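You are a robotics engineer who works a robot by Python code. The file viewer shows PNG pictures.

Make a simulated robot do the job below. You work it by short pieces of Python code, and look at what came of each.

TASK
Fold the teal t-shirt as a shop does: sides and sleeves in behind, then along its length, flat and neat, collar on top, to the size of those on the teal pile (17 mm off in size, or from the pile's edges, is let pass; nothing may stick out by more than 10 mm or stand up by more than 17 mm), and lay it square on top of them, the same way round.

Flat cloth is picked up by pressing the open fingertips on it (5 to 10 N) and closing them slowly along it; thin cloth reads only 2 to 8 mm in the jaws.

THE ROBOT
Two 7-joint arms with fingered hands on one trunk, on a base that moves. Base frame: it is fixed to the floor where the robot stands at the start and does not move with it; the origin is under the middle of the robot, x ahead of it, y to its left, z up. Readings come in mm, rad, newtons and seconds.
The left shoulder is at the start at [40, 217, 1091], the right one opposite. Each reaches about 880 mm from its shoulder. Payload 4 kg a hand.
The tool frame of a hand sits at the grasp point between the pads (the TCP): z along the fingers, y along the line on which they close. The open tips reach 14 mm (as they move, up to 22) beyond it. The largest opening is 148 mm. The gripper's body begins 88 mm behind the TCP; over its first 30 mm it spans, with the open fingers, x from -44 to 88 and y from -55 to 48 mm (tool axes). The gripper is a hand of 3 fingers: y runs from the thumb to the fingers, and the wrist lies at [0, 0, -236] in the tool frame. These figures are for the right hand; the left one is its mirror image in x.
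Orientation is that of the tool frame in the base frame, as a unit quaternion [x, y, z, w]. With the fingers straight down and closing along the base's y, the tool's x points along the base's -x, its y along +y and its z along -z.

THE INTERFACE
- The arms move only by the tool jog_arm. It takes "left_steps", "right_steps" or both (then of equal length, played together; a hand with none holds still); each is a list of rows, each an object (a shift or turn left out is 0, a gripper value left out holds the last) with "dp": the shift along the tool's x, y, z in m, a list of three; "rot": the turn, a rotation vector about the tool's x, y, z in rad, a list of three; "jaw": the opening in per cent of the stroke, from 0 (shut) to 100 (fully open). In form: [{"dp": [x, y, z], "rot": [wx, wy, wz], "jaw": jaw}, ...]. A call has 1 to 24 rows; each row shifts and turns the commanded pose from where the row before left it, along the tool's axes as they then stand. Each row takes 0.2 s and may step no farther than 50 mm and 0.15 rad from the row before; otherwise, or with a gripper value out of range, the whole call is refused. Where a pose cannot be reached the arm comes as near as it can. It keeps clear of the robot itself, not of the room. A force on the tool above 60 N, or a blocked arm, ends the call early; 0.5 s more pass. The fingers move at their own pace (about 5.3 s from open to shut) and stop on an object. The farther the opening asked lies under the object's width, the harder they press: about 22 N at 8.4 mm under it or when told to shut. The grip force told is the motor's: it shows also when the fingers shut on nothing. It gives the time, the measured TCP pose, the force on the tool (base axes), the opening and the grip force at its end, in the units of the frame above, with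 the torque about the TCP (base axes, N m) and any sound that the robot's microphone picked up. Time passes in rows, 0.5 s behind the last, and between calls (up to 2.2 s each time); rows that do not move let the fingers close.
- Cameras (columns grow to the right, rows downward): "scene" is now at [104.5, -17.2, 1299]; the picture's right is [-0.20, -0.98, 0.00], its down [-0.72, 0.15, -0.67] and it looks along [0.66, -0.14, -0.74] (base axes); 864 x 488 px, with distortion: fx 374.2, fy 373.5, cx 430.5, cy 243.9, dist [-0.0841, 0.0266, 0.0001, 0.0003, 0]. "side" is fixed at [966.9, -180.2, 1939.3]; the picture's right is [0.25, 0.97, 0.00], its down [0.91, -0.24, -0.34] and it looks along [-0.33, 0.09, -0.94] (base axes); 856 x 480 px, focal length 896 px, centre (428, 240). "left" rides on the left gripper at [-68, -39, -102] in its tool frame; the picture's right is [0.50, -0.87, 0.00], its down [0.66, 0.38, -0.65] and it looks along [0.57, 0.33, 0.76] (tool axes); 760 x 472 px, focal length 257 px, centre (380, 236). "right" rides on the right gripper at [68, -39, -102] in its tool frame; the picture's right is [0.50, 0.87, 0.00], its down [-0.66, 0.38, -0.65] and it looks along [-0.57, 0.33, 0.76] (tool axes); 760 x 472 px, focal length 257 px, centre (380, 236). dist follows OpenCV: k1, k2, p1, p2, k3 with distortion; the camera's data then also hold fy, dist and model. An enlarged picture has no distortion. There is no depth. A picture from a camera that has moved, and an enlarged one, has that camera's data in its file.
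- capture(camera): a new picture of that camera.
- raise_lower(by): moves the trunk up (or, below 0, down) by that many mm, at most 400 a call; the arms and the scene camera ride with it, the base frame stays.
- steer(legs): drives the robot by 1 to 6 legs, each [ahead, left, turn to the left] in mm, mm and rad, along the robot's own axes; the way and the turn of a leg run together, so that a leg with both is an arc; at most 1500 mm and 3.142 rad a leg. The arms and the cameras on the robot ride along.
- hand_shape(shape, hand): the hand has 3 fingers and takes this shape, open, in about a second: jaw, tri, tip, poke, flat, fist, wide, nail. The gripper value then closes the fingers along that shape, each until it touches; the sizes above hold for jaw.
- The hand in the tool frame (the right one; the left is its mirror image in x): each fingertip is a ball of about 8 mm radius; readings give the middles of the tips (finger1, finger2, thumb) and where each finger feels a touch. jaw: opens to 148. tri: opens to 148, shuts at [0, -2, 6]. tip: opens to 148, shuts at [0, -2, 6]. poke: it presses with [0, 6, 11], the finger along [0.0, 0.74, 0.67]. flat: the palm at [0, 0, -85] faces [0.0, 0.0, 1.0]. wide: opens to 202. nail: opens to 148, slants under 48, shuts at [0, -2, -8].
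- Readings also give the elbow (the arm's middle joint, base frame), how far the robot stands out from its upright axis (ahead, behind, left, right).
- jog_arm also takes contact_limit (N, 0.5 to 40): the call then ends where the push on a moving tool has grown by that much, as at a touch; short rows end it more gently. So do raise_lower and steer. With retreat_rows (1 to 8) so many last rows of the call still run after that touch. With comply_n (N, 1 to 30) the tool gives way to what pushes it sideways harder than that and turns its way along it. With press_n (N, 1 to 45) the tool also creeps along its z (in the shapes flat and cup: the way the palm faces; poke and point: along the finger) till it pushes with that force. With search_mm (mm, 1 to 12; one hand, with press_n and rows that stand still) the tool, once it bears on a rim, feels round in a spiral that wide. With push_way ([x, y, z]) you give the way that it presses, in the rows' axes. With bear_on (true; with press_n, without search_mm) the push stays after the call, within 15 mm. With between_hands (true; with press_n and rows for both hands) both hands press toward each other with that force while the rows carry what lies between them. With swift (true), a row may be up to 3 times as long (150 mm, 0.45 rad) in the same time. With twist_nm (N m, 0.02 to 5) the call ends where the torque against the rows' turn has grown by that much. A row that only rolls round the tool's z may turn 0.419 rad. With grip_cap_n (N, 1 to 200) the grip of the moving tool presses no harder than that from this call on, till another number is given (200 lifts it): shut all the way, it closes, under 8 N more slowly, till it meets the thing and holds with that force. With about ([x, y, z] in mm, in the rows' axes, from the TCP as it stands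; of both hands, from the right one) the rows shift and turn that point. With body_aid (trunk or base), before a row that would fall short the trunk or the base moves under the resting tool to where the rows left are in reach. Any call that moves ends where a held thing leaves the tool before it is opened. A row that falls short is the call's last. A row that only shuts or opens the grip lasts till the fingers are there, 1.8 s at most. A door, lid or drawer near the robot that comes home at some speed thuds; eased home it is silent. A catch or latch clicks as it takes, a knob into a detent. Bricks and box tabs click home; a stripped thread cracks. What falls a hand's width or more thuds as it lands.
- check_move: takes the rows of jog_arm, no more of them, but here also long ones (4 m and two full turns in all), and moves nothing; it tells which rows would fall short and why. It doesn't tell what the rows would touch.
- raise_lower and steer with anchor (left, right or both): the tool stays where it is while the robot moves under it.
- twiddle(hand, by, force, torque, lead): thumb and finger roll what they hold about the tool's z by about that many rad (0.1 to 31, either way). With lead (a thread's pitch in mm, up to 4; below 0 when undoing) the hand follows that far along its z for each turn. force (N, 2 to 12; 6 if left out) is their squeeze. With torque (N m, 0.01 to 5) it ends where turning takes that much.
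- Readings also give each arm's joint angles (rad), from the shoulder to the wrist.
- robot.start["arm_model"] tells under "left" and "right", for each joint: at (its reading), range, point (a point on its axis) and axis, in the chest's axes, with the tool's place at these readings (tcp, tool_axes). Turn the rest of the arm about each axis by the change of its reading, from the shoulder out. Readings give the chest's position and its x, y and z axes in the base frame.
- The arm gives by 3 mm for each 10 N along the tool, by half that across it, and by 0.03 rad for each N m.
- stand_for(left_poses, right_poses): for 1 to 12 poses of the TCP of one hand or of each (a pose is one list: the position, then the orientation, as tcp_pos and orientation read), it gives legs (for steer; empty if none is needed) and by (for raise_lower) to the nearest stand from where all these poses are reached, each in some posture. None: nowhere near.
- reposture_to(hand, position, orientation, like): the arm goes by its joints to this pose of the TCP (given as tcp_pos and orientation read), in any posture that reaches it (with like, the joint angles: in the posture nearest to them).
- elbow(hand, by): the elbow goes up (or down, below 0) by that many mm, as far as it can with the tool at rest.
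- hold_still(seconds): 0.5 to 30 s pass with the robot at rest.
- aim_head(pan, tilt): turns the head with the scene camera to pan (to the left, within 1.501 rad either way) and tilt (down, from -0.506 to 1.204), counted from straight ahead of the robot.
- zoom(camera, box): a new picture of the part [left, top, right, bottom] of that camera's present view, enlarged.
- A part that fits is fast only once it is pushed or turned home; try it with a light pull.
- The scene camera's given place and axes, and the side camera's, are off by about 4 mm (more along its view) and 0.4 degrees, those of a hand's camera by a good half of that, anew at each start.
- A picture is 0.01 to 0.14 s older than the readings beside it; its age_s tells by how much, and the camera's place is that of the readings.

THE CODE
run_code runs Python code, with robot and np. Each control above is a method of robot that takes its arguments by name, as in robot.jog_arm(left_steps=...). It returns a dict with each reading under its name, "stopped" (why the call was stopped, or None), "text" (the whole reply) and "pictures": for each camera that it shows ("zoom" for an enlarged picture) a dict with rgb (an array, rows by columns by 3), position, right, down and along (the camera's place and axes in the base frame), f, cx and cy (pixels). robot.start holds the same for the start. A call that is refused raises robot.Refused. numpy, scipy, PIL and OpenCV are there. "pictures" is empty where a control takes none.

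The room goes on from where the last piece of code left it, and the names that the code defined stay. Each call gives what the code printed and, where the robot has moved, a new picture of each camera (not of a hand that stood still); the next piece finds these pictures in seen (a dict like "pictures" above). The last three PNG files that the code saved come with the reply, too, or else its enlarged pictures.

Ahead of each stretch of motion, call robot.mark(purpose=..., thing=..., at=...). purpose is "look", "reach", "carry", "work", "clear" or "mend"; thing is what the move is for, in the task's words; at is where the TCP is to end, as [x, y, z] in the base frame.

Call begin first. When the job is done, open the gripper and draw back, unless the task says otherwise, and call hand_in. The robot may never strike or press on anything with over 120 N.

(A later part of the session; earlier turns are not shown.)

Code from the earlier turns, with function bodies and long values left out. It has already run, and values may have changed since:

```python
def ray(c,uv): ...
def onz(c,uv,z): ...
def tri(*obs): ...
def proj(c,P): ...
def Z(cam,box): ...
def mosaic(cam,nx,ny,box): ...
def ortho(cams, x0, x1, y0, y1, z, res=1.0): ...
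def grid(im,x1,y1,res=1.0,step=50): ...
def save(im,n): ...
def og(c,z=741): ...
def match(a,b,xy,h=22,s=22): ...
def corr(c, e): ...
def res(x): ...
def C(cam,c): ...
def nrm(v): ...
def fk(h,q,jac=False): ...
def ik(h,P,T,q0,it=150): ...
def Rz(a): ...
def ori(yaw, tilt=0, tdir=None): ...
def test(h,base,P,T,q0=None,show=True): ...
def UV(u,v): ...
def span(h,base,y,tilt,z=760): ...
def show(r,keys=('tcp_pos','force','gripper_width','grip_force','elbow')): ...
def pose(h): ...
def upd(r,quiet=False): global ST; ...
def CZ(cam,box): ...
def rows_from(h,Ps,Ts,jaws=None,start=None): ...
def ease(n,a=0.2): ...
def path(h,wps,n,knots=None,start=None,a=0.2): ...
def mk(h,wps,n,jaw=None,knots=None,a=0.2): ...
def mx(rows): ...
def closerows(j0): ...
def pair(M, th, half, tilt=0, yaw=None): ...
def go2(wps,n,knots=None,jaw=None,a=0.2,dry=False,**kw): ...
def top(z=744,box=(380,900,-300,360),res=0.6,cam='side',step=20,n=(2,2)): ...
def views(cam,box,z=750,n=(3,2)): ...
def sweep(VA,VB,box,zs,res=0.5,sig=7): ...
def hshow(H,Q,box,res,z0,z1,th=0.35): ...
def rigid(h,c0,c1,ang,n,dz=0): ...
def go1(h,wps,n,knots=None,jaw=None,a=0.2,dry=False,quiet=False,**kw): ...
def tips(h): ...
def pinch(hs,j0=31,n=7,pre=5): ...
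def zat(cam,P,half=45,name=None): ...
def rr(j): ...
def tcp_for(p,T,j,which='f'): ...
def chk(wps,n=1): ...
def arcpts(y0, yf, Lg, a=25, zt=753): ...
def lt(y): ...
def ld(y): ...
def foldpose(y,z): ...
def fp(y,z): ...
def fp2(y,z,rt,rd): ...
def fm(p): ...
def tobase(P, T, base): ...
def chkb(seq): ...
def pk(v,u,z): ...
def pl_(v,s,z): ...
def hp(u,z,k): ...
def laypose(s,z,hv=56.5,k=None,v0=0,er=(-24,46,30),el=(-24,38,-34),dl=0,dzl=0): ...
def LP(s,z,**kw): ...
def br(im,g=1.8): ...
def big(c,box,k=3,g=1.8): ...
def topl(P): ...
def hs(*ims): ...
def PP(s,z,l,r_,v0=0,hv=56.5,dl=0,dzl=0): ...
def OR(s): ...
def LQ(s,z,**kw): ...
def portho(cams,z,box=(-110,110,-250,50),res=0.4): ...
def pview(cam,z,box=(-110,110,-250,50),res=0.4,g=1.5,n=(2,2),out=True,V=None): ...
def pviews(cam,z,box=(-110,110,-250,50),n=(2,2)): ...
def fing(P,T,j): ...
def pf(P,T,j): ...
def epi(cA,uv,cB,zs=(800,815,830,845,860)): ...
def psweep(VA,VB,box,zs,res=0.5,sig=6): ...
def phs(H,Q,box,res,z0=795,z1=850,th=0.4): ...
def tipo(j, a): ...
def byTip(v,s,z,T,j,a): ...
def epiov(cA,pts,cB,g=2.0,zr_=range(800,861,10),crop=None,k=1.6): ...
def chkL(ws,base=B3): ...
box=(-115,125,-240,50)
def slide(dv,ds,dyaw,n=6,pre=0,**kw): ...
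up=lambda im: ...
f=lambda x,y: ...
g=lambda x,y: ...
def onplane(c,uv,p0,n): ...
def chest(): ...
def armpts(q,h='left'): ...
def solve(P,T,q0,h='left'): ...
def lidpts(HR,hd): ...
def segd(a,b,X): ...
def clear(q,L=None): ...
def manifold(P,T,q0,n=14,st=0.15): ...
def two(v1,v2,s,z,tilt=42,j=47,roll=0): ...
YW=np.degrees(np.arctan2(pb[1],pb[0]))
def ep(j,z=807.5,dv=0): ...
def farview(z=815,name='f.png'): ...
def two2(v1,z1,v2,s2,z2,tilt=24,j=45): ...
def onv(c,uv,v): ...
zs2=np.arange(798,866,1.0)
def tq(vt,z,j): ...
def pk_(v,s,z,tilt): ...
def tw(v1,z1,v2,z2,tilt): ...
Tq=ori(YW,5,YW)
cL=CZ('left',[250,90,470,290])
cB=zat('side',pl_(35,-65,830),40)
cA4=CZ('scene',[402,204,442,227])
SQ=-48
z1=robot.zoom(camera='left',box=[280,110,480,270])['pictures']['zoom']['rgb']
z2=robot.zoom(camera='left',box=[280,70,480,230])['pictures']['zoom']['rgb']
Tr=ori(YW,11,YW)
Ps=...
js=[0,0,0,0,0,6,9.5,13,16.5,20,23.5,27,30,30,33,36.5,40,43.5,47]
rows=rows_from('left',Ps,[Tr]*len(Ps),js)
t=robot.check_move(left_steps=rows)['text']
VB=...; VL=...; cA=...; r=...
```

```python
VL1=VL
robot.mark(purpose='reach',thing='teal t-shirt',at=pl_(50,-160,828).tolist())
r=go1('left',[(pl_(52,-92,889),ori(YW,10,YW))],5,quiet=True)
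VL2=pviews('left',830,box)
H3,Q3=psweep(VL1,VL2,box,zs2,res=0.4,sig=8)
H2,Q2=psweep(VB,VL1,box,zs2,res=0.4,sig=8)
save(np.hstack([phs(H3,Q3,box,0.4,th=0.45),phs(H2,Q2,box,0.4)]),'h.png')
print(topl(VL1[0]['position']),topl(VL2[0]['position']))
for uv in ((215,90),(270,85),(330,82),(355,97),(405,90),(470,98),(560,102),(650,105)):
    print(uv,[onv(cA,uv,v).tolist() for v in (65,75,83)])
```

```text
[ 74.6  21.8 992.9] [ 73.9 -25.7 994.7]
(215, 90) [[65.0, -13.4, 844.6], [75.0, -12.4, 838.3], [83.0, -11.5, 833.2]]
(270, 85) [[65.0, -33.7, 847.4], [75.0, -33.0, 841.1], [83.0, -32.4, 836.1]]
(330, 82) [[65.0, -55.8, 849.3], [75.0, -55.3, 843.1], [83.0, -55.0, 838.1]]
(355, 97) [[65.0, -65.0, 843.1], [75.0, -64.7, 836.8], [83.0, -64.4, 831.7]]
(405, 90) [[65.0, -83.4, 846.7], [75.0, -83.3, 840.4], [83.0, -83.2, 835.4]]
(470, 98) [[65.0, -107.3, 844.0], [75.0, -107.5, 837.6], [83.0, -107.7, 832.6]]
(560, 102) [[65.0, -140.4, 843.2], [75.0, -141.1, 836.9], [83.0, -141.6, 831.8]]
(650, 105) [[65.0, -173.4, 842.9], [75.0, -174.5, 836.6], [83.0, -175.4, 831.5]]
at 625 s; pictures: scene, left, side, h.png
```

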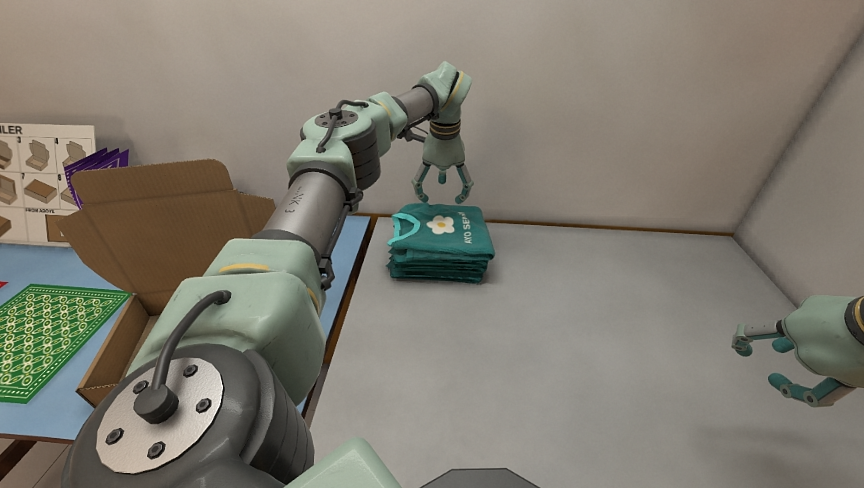

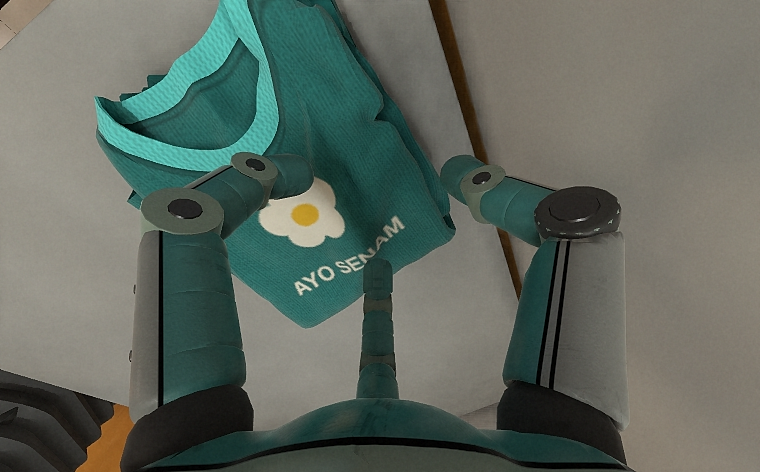

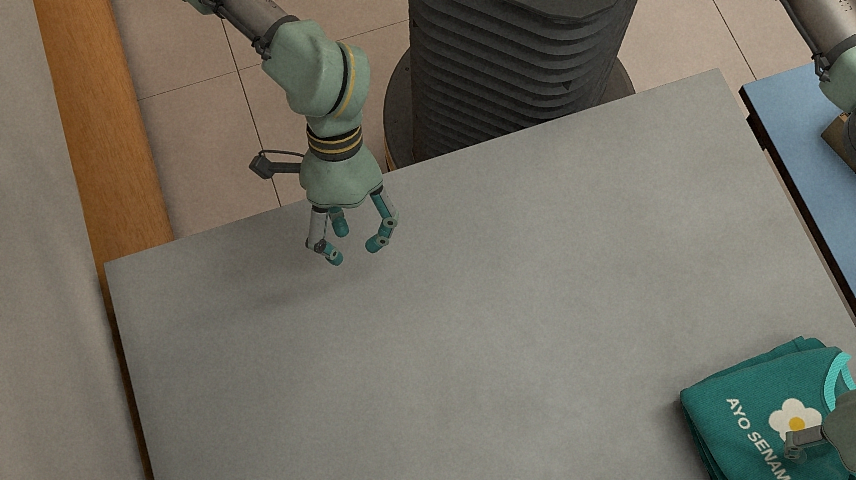

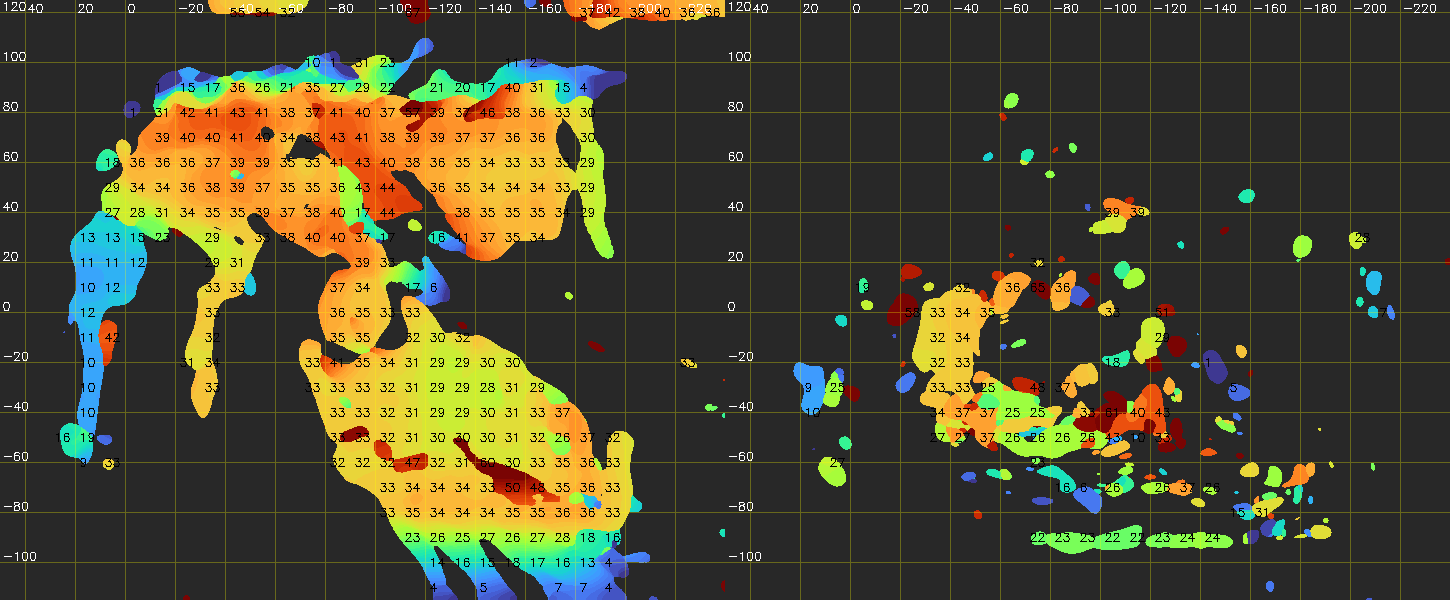

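```python
Ts_=ori(YW-45,0); Cs=pl_(17,-119,0)
at=lambda z:Cs+[0,0,z]
for j in (63,77): print([topl(at(828)+Ts_@tipo(j,a)).tolist() for a in (270,150,30)])
robot.mark(purpose='work',thing='teal t-shirt',at=at(827.5).tolist())
r=go1('left',[(at(868),Ts_),(at(827.5),Ts_)],13,jaw=[50.5,54,57.5,61]+[63]*9,quiet=True)
if r is not None:
    js=[66.5,70,73.5,77,77,77,77,77,77,77]
    Ps=[at(827.5)]*6+[at(833),at(844),at(862),at(880)]
    r=upd(robot.jog_arm(left_steps=rows_from('left',Ps,[Ts_]*10,js)))
    cA=CZ('scene',[375,190,510,266]); save(br(cA['rgb'],1.8),'z2.png')
    VA=pviews('scene',825,box); VB=pviews('side',825,box); VL1=pviews('left',830,box)
    H1,Q1=psweep(VA,VB,box,zs2,res=0.4,sig=8)
    save(np.hstack([pview('left',825,box=box,V=VL1),phs(H1,Q1,box,0.4)]),'h.png')
```

```text
[[55.7, -157.7, 822.0], [31.2, -66.1, 822.0], [-35.9, -133.2, 822.0]]
[[63.1, -165.1, 822.0], [33.9, -56.0, 822.0], [-46.0, -135.9, 822.0]]
t 632.1 stopped None
  left tcp_pos=[940.9, 276.9, 879.2] force=[0.6, 0.3, 0.4] gripper_width=111.6 grip_force=0.0 elbow=[672.0, 370.0, 1113.0] q [1.66, 0.8, -1.72, 0.55, -2.09, 1.93, -0.85]
  right tcp_pos=[583.5, -177.6, 915.1] force=[0.4, -1.3, -1.0] gripper_width=36.3 grip_force=0.1 elbow=[227.0, -279.0, 1134.0] q [1.7, 0.39, -1.63, 1.63, -2.18, 1.45, 1.04]
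  base [136.4, 219.5, -0.697] chest [142.6, 217.2, 1090.2] out [670.0, 280.0, 650.0, 390.0]
at 632 s; pictures: scene, left, side, z2.png, h.png
```

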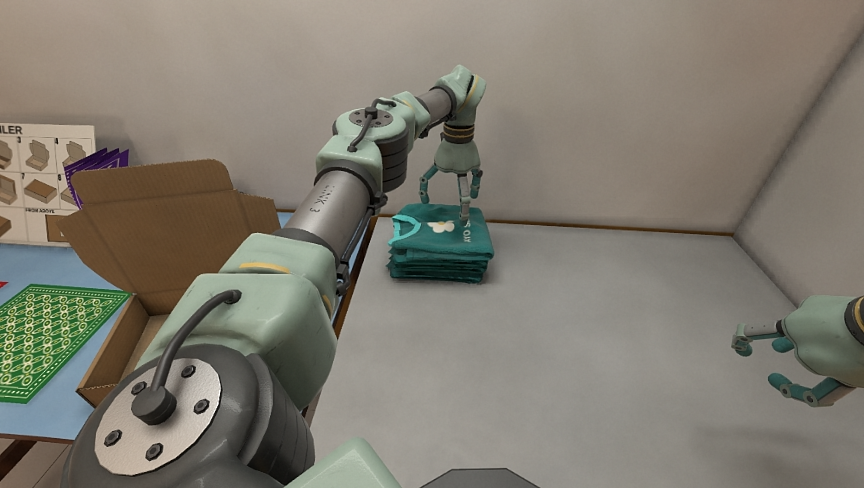

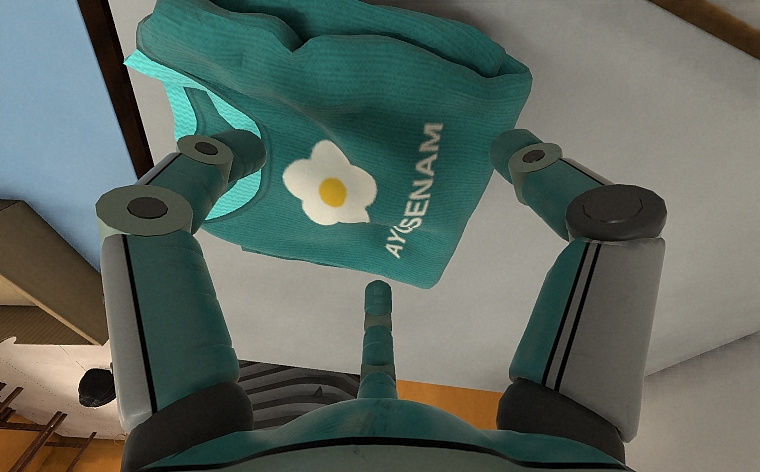

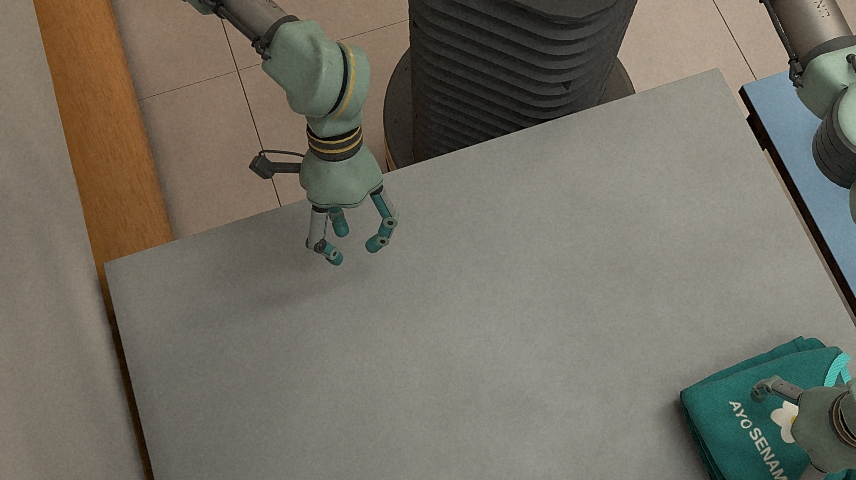

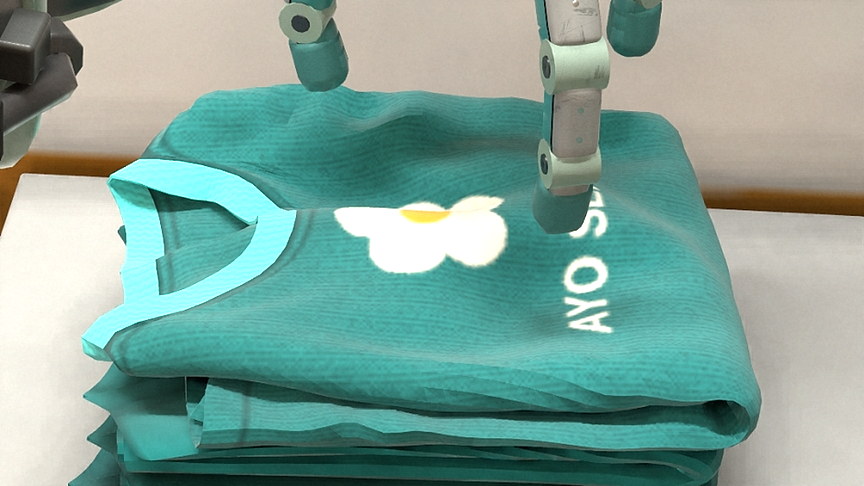

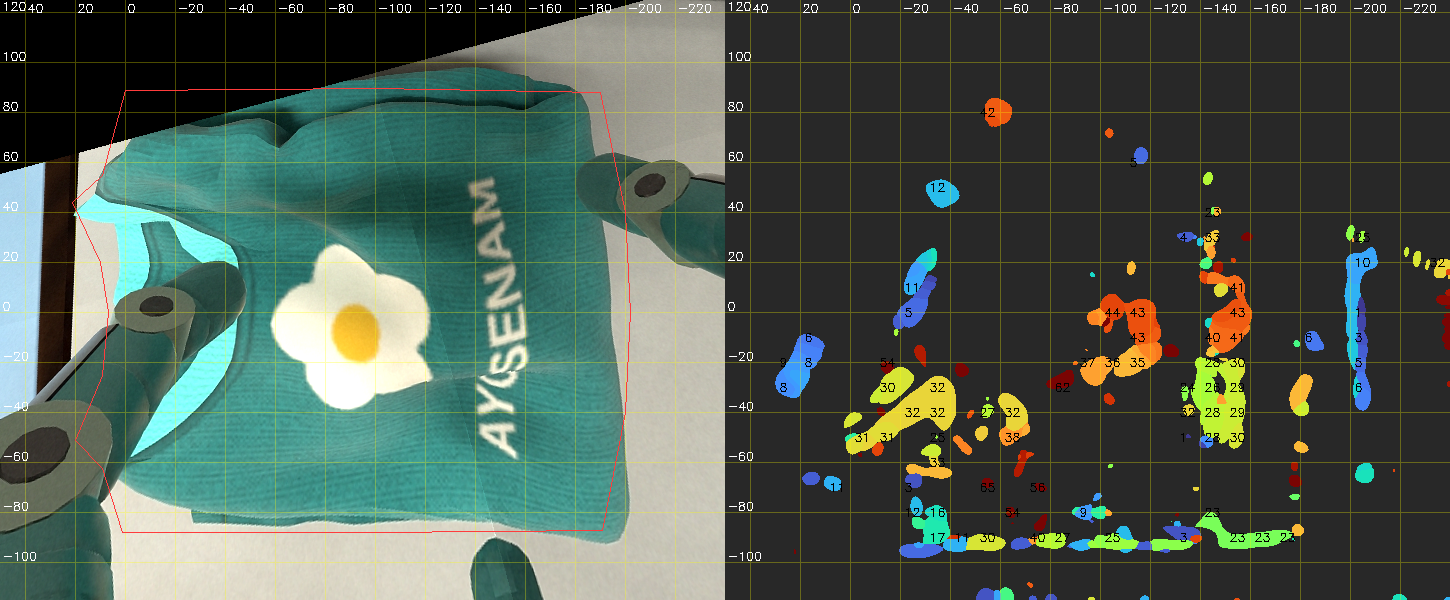

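```python
JN=70
H0_=two(-58,-60,-112,866,20,JN)
robot.mark(purpose='mend',thing='teal t-shirt',at=two(-72,-72,-112,827,20,JN)[0].tolist())
r=go1('left',[(pl_(-5,-112,886),ori(YW-12,12,YW))],6,jaw=[73.5,70,70,70,70,70],quiet=True)
VL1=pviews('left',830,box)
r=go1('left',[H0_],5,quiet=True)
VL2=pviews('left',830,box); VA=pviews('scene',825,box); VB=pviews('side',825,box)
H3,Q3=psweep(VL1,VL2,box,zs2,res=0.4,sig=8); H1,Q1=psweep(VA,VB,box,zs2,res=0.4,sig=8)
save(np.hstack([phs(H3,Q3,box,0.4,th=0.45),phs(H1,Q1,box,0.4)]),'h.png')
save(np.hstack([pview('side',822,box=box,V=VB),pview('left',830,box=box,V=VL1)]),'l.png')
print([topl(t) for t in tips('left')])
```

```text
[array([-57.5, -60.1, 866.1]), array([ -60.2, -164.6,  866.4]), array([  24.9, -113.5,  896.8])]
at 636 s; pictures: scene, left, side, h.png, l.png
```

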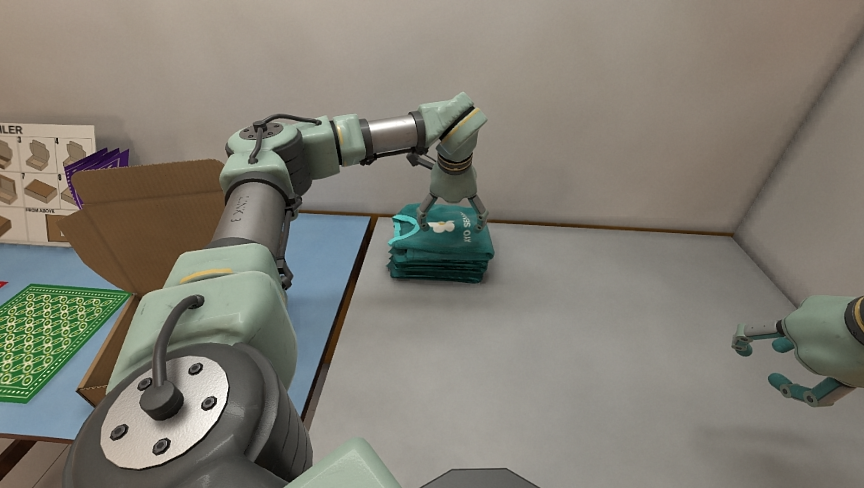

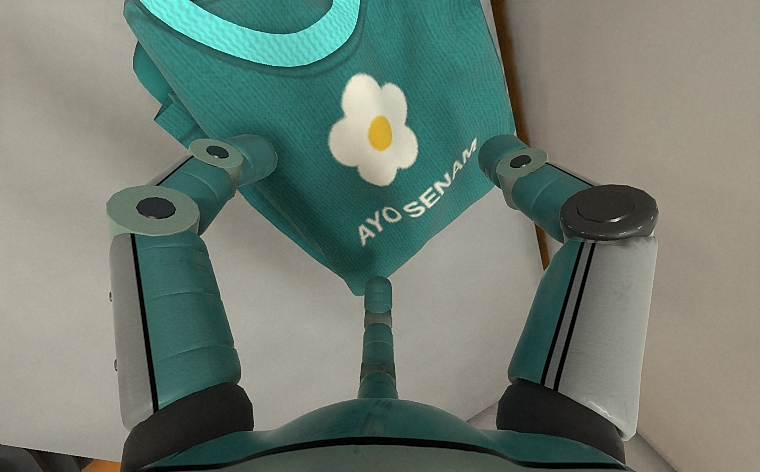

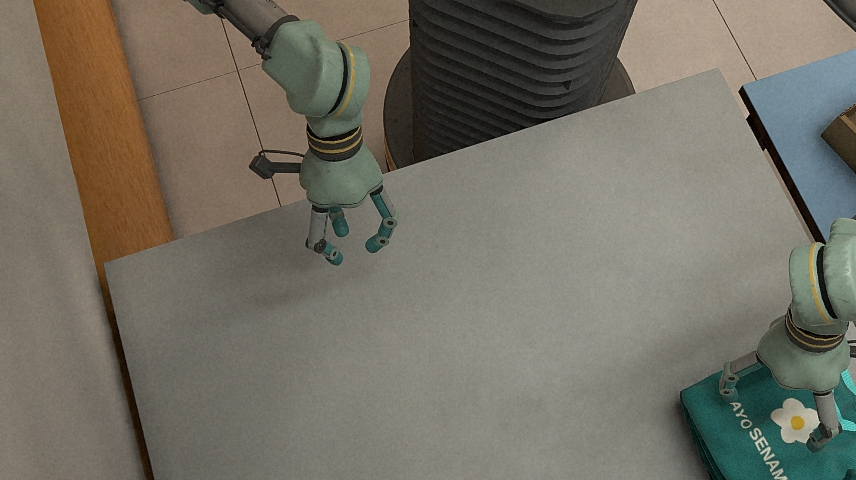

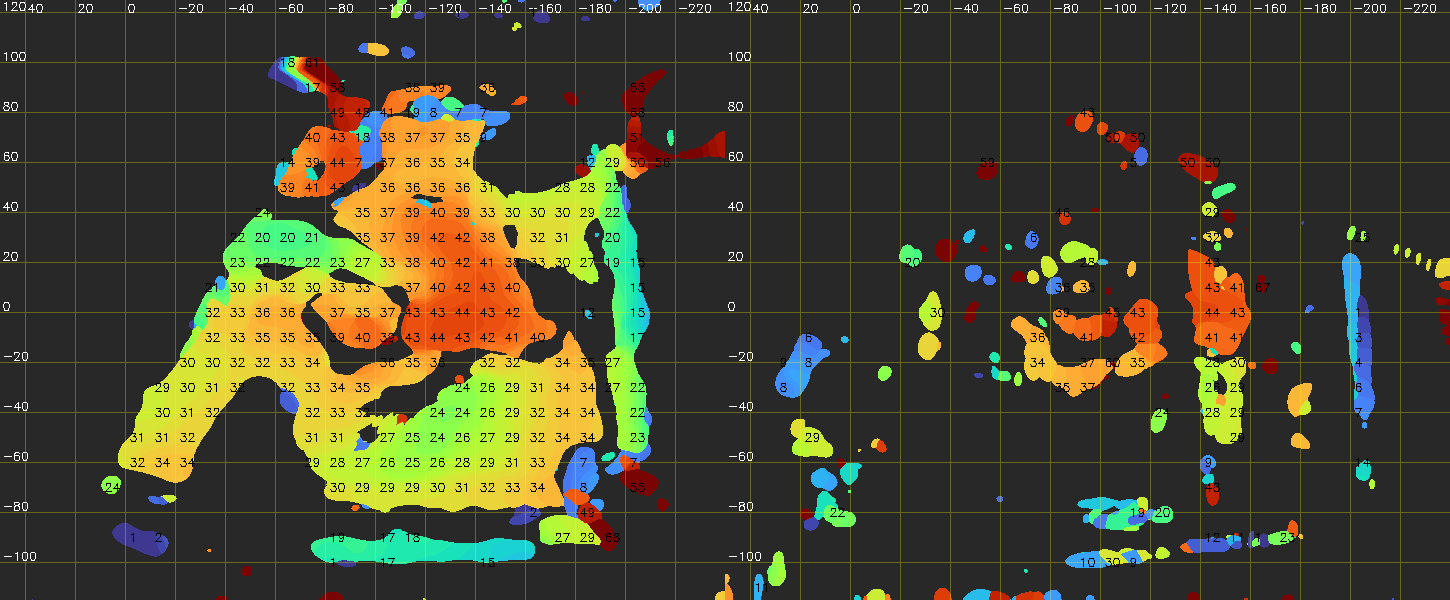

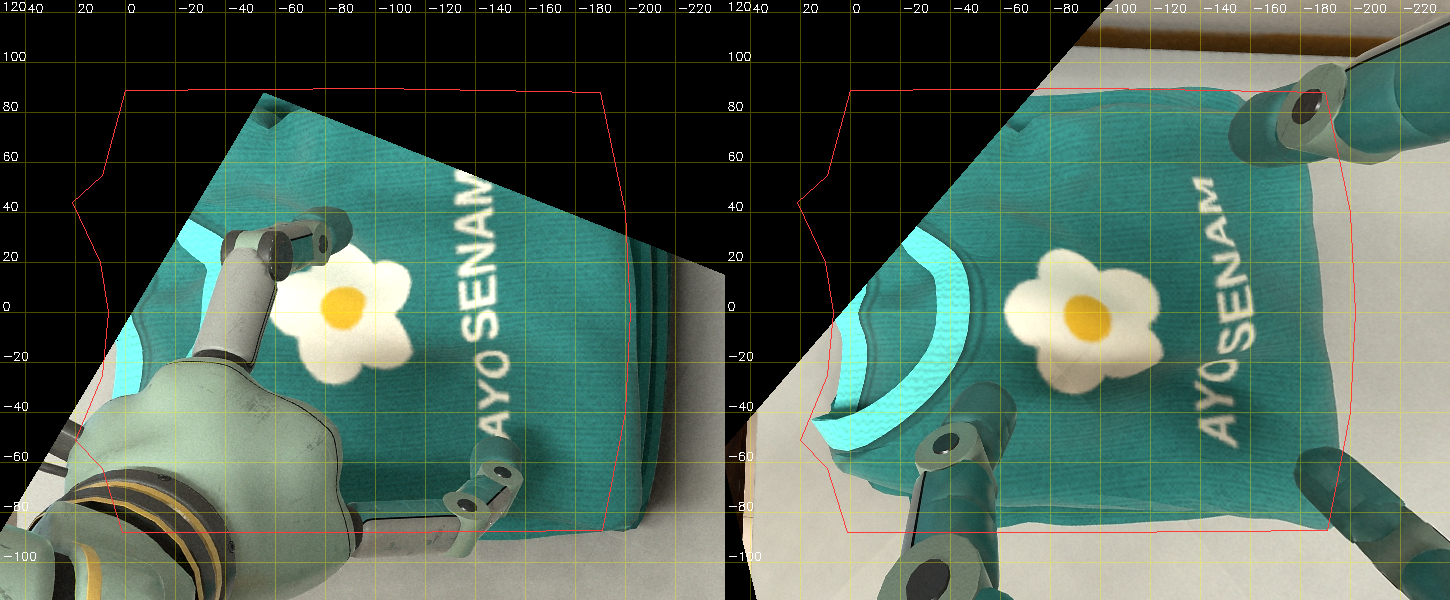

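```python
JN=48
def tn(v1,z1,v2,z2): return two2(v1,z1,v2,-158,z2,26,JN)
r=go1('left',[tn(-59,845,-60,847),tn(-60,823,-61,825.5),tn(-73,823,-74,825.5)],16,jaw=list(np.linspace(66.3,JN,6))+[JN]*10)
print([topl(t) for t in tips('left')])
VL1=pviews('left',830,box); VA=pviews('scene',825,box); VB=pviews('side',825,box)
H1,Q1=psweep(VB,VL1,box,zs2,res=0.4,sig=8)
save(np.hstack([pview('side',822,box=box,V=VB),phs(H1,Q1,box,0.4)]),'l.png')
cA=CZ('scene',[375,190,510,266]); save(br(cA['rgb'],1.8),'z2.png')
```

```text
t 639.7 stopped None
  left tcp_pos=[869.1, 267.4, 839.4] force=[0.1, 0.1, 0.4] gripper_width=70.4 grip_force=0.0 elbow=[639.0, 514.0, 1076.0] q [1.48, 1.2, -1.56, 1.74, -2.56, 1.65, 0.9]
  right tcp_pos=[583.4, -177.6, 915.1] force=[0.2, -1.4, -1.6] gripper_width=36.3 grip_force=0.0 elbow=[227.0, -278.1, 1134.0] q [1.7, 0.38, -1.63, 1.63, -2.18, 1.45, 1.04]
  base [136.4, 219.5, -0.697] chest [142.1, 217.7, 1090.2] out [650.0, 280.0, 620.0, 390.0]
[array([-73.8, -81.3, 822.8]), array([ -72.5, -158.1,  826.3]), array([ -15.2, -119.9,  852.6])]
at 640 s; pictures: scene, left, side, l.png, z2.png
```

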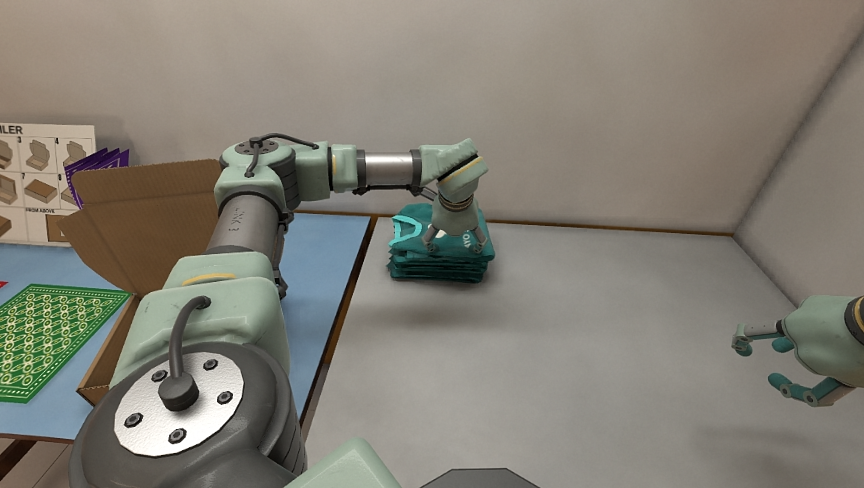

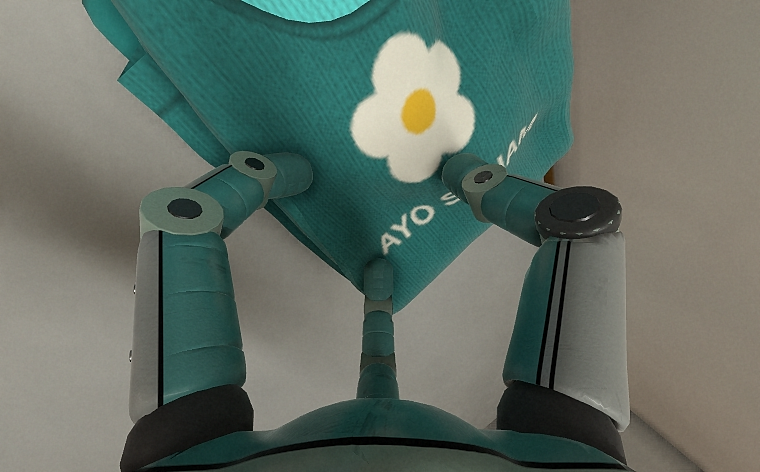

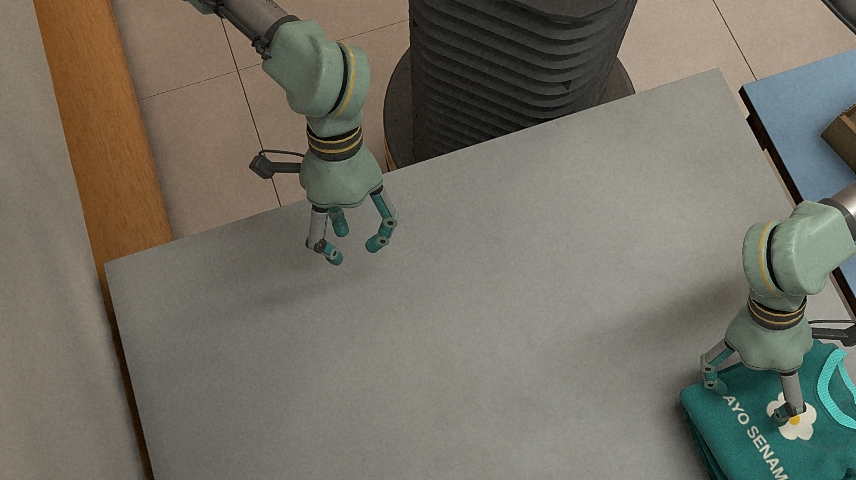

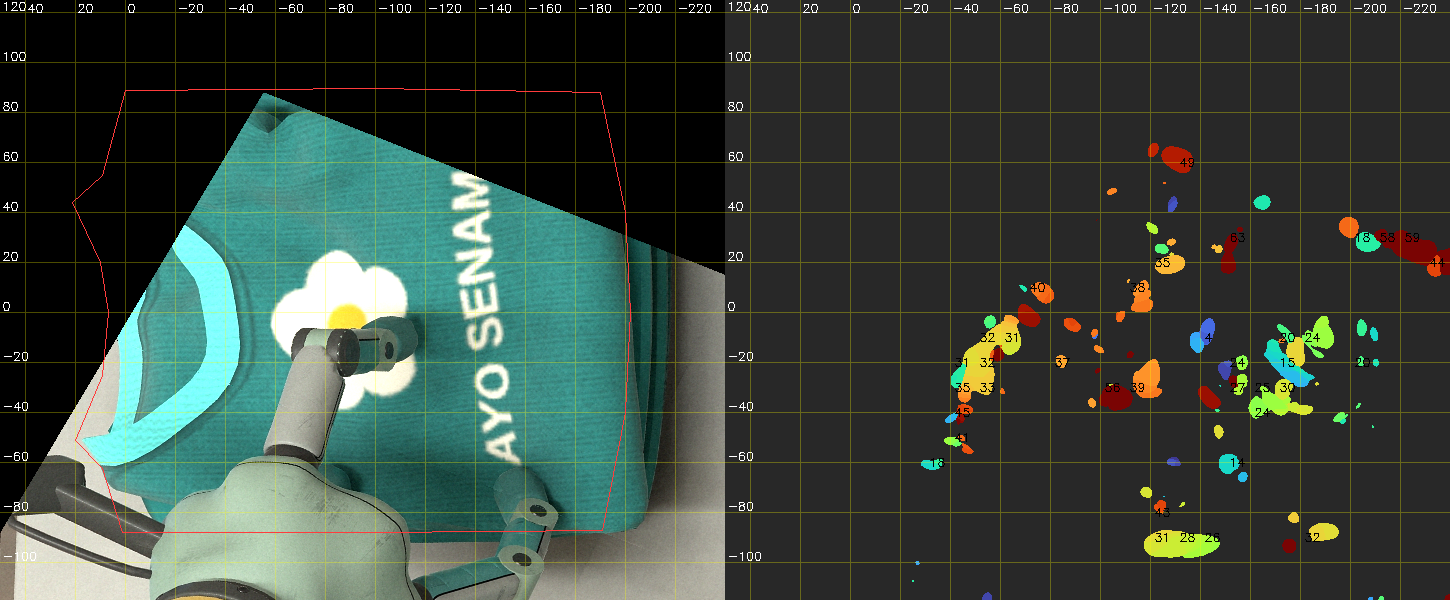

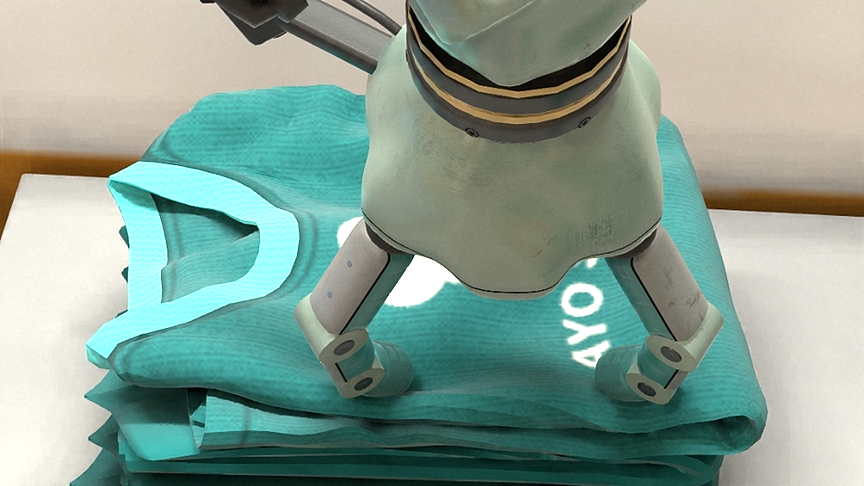

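```python
robot.mark(purpose='clear',thing='teal t-shirt',at=pl_(20,-70,890).tolist())
r=go1('left',[tn(-75,828,-76,830),tn(-74,845,-75,847),(pl_(-15,-85,888),ori(YW,16,YW))],10,quiet=True)
VL1=pviews('left',830,box); VB=pviews('side',825,box)
r=go1('left',[(pl_(30,-70,892),ori(YW,12,YW))],5,quiet=True)
VL2=pviews('left',830,box); VA=pviews('scene',825,box); VB=pviews('side',825,box)
H3,Q3=psweep(VL1,VL2,box,zs2,res=0.4,sig=8); H1,Q1=psweep(VA,VB,box,zs2,res=0.4,sig=8)
save(np.hstack([phs(H3,Q3,box,0.4,th=0.45),phs(H1,Q1,box,0.4)]),'h.png')
save(np.hstack([pview('side',822,box=box,V=VB),pview('left',825,box=box,V=VL2)]),'l.png')
cA=CZ('scene',[375,190,510,266]); save(br(cA['rgb'],1.8),'z2.png')
```

```text
at 644 s; pictures: scene, left, side, h.png, l.png, z2.png
```

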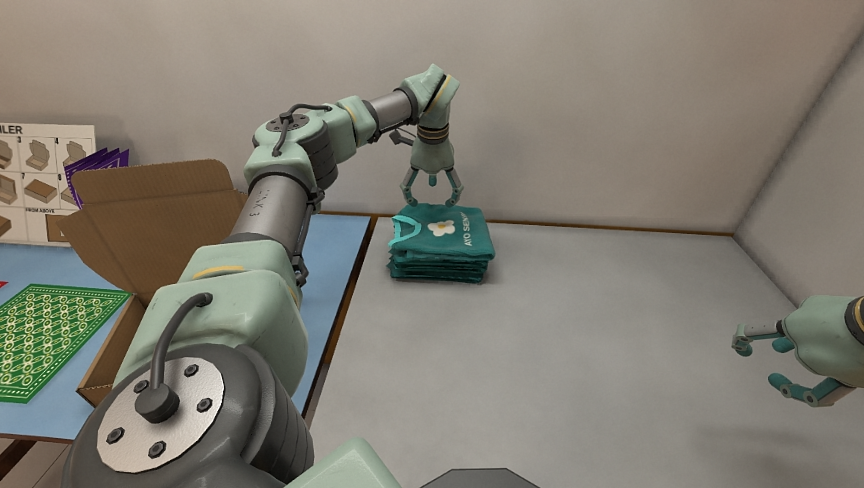

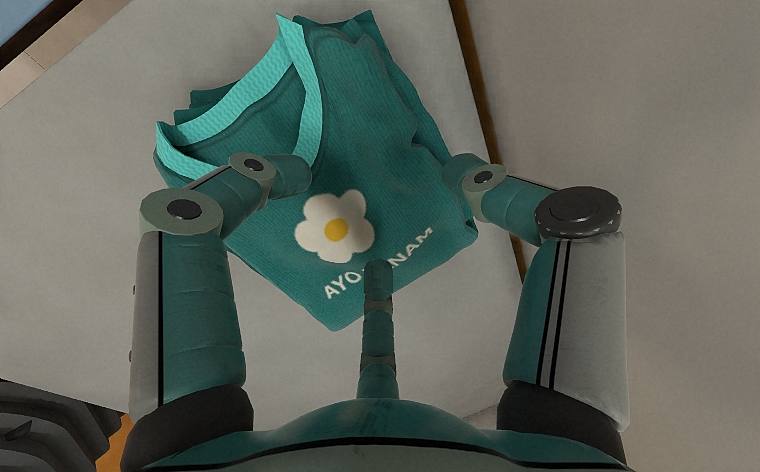

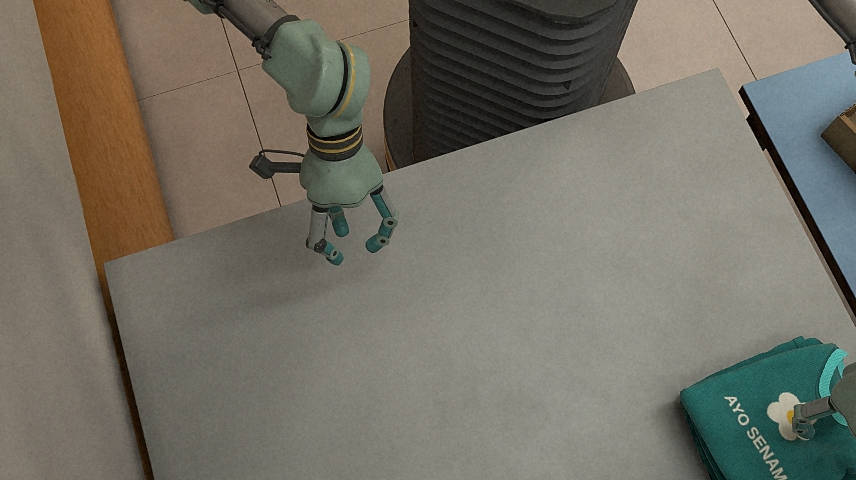

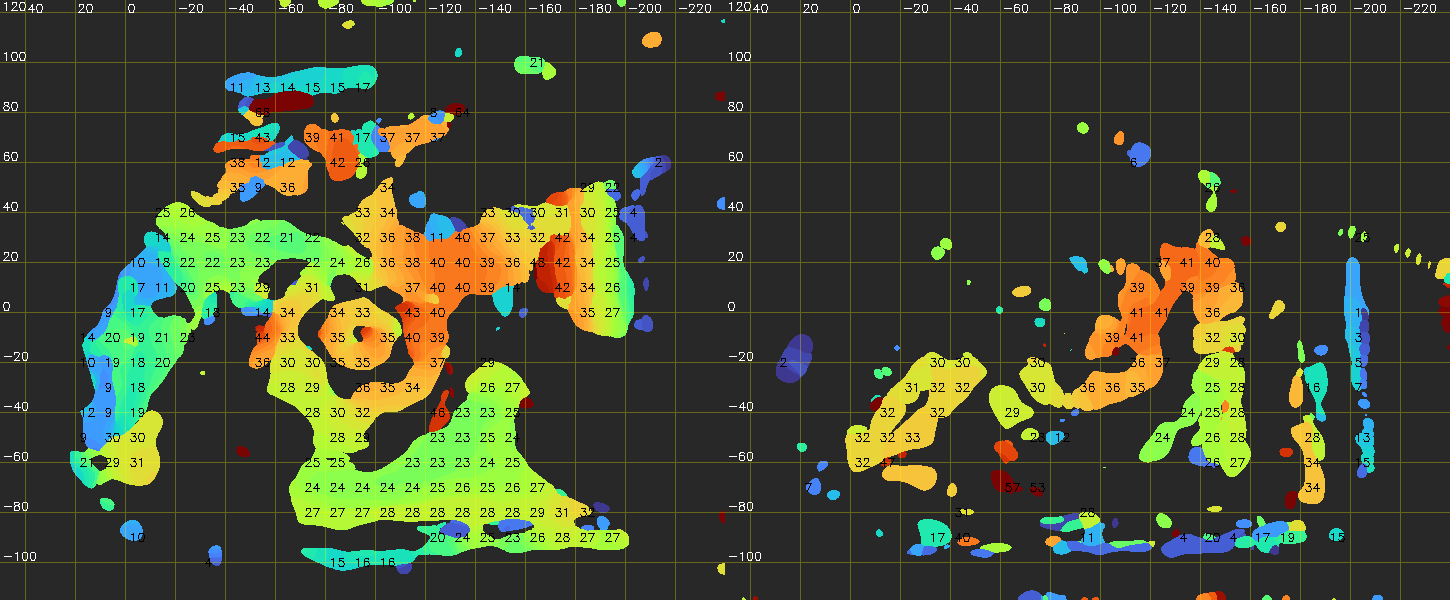

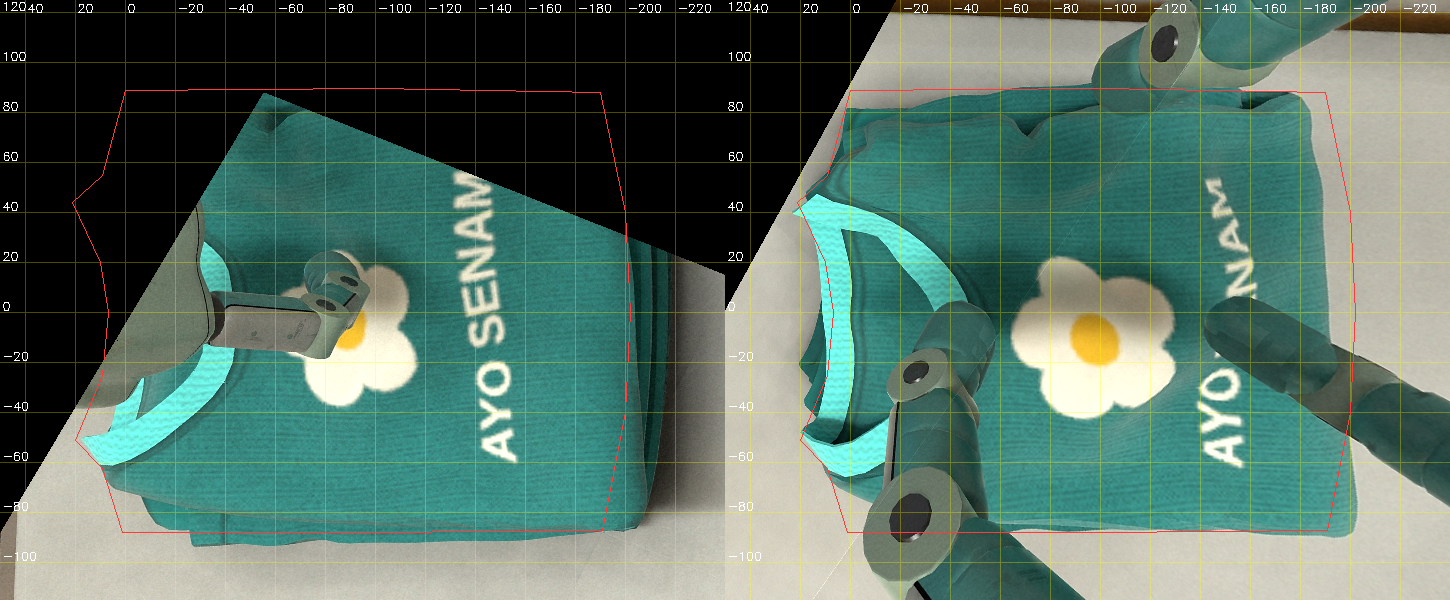

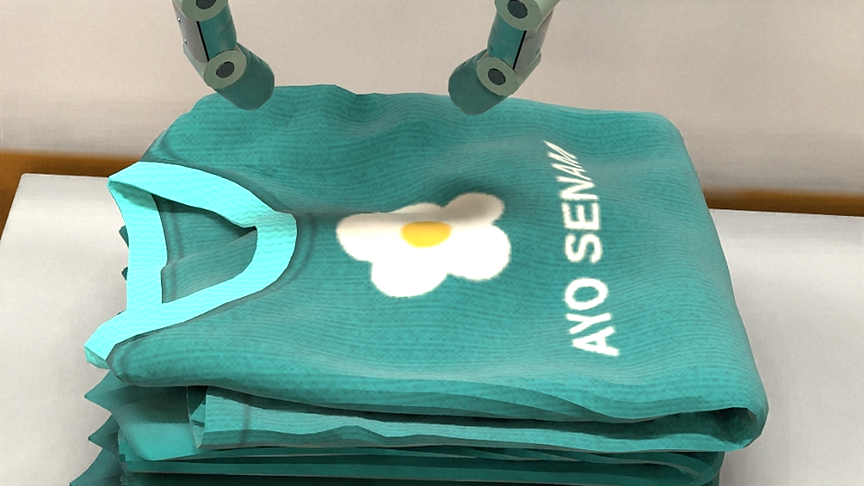

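```python
robot.mark(purpose='work',thing='teal t-shirt',at=pl_(70,-40,840).tolist())
r=upd(robot.hand_shape(shape='poke',hand='left'),True)
PK=np.array([0.5,0,6.0])
def pat(v,s,z,tilt): return [pk_(v,s,z+20,tilt),pk_(v,s,z,tilt)]
for v,s,z,tl,n in ((8,-122,833,8,9),(62,-85,834,10,9),(69,-38,834,11,8)):
    P,T=pose('left'); wps=([(P+[0,0,18],T)] if P[2]<850 else [])+pat(v,s,z,tl)
    r=go1('left',wps,n+ (2 if P[2]<850 else 0),quiet=True); print(topl(tips('left')[2]),r['left_force'])
P,T=pose('left')
r=go1('left',[(P+[0,0,20],T),pk_(70,-45,884,13)],6)
VL1=pviews('left',830,box); VA=pviews('scene',825,box); VB=pviews('side',825,box)
H1,Q1=psweep(VA,VB,box,zs2,res=0.4,sig=8)
save(np.hstack([pview('side',822,box=box,V=VB),phs(H1,Q1,box,0.4)]),'l.png')
cA=CZ('scene',[375,190,510,266]); save(br(cA['rgb'],1.8),'z2.png')
```

```text
[   8.1 -121.1  832.9] [0.8, 0.3, 0.6]
[ 62.2 -83.4 833.8] [-0.1, 0.4, 0.6]
[ 68.7 -36.8 834.5] [0.2, 0.4, 0.4]
t 654.9 stopped None
  left tcp_pos=[983.5, 357.4, 889.7] force=[0.0, 0.7, 0.4] gripper_width=0.0 grip_force=0.1 elbow=[663.0, 445.0, 1105.0] q [1.63, 1.0, -1.56, 0.76, -2.25, 1.74, 0.04]
  right tcp_pos=[583.4, -177.8, 915.1] force=[-0.3, -0.8, -1.5] gripper_width=36.3 grip_force=0.0 elbow=[227.0, -279.0, 1134.0] q [1.7, 0.39, -1.63, 1.63, -2.18, 1.45, 1.04]
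  base [136.4, 219.5, -0.697] chest [142.5, 217.6, 1090.2] out [650.0, 280.0, 730.0, 390.0]
at 655 s; pictures: scene, left, side, l.png, z2.png
```

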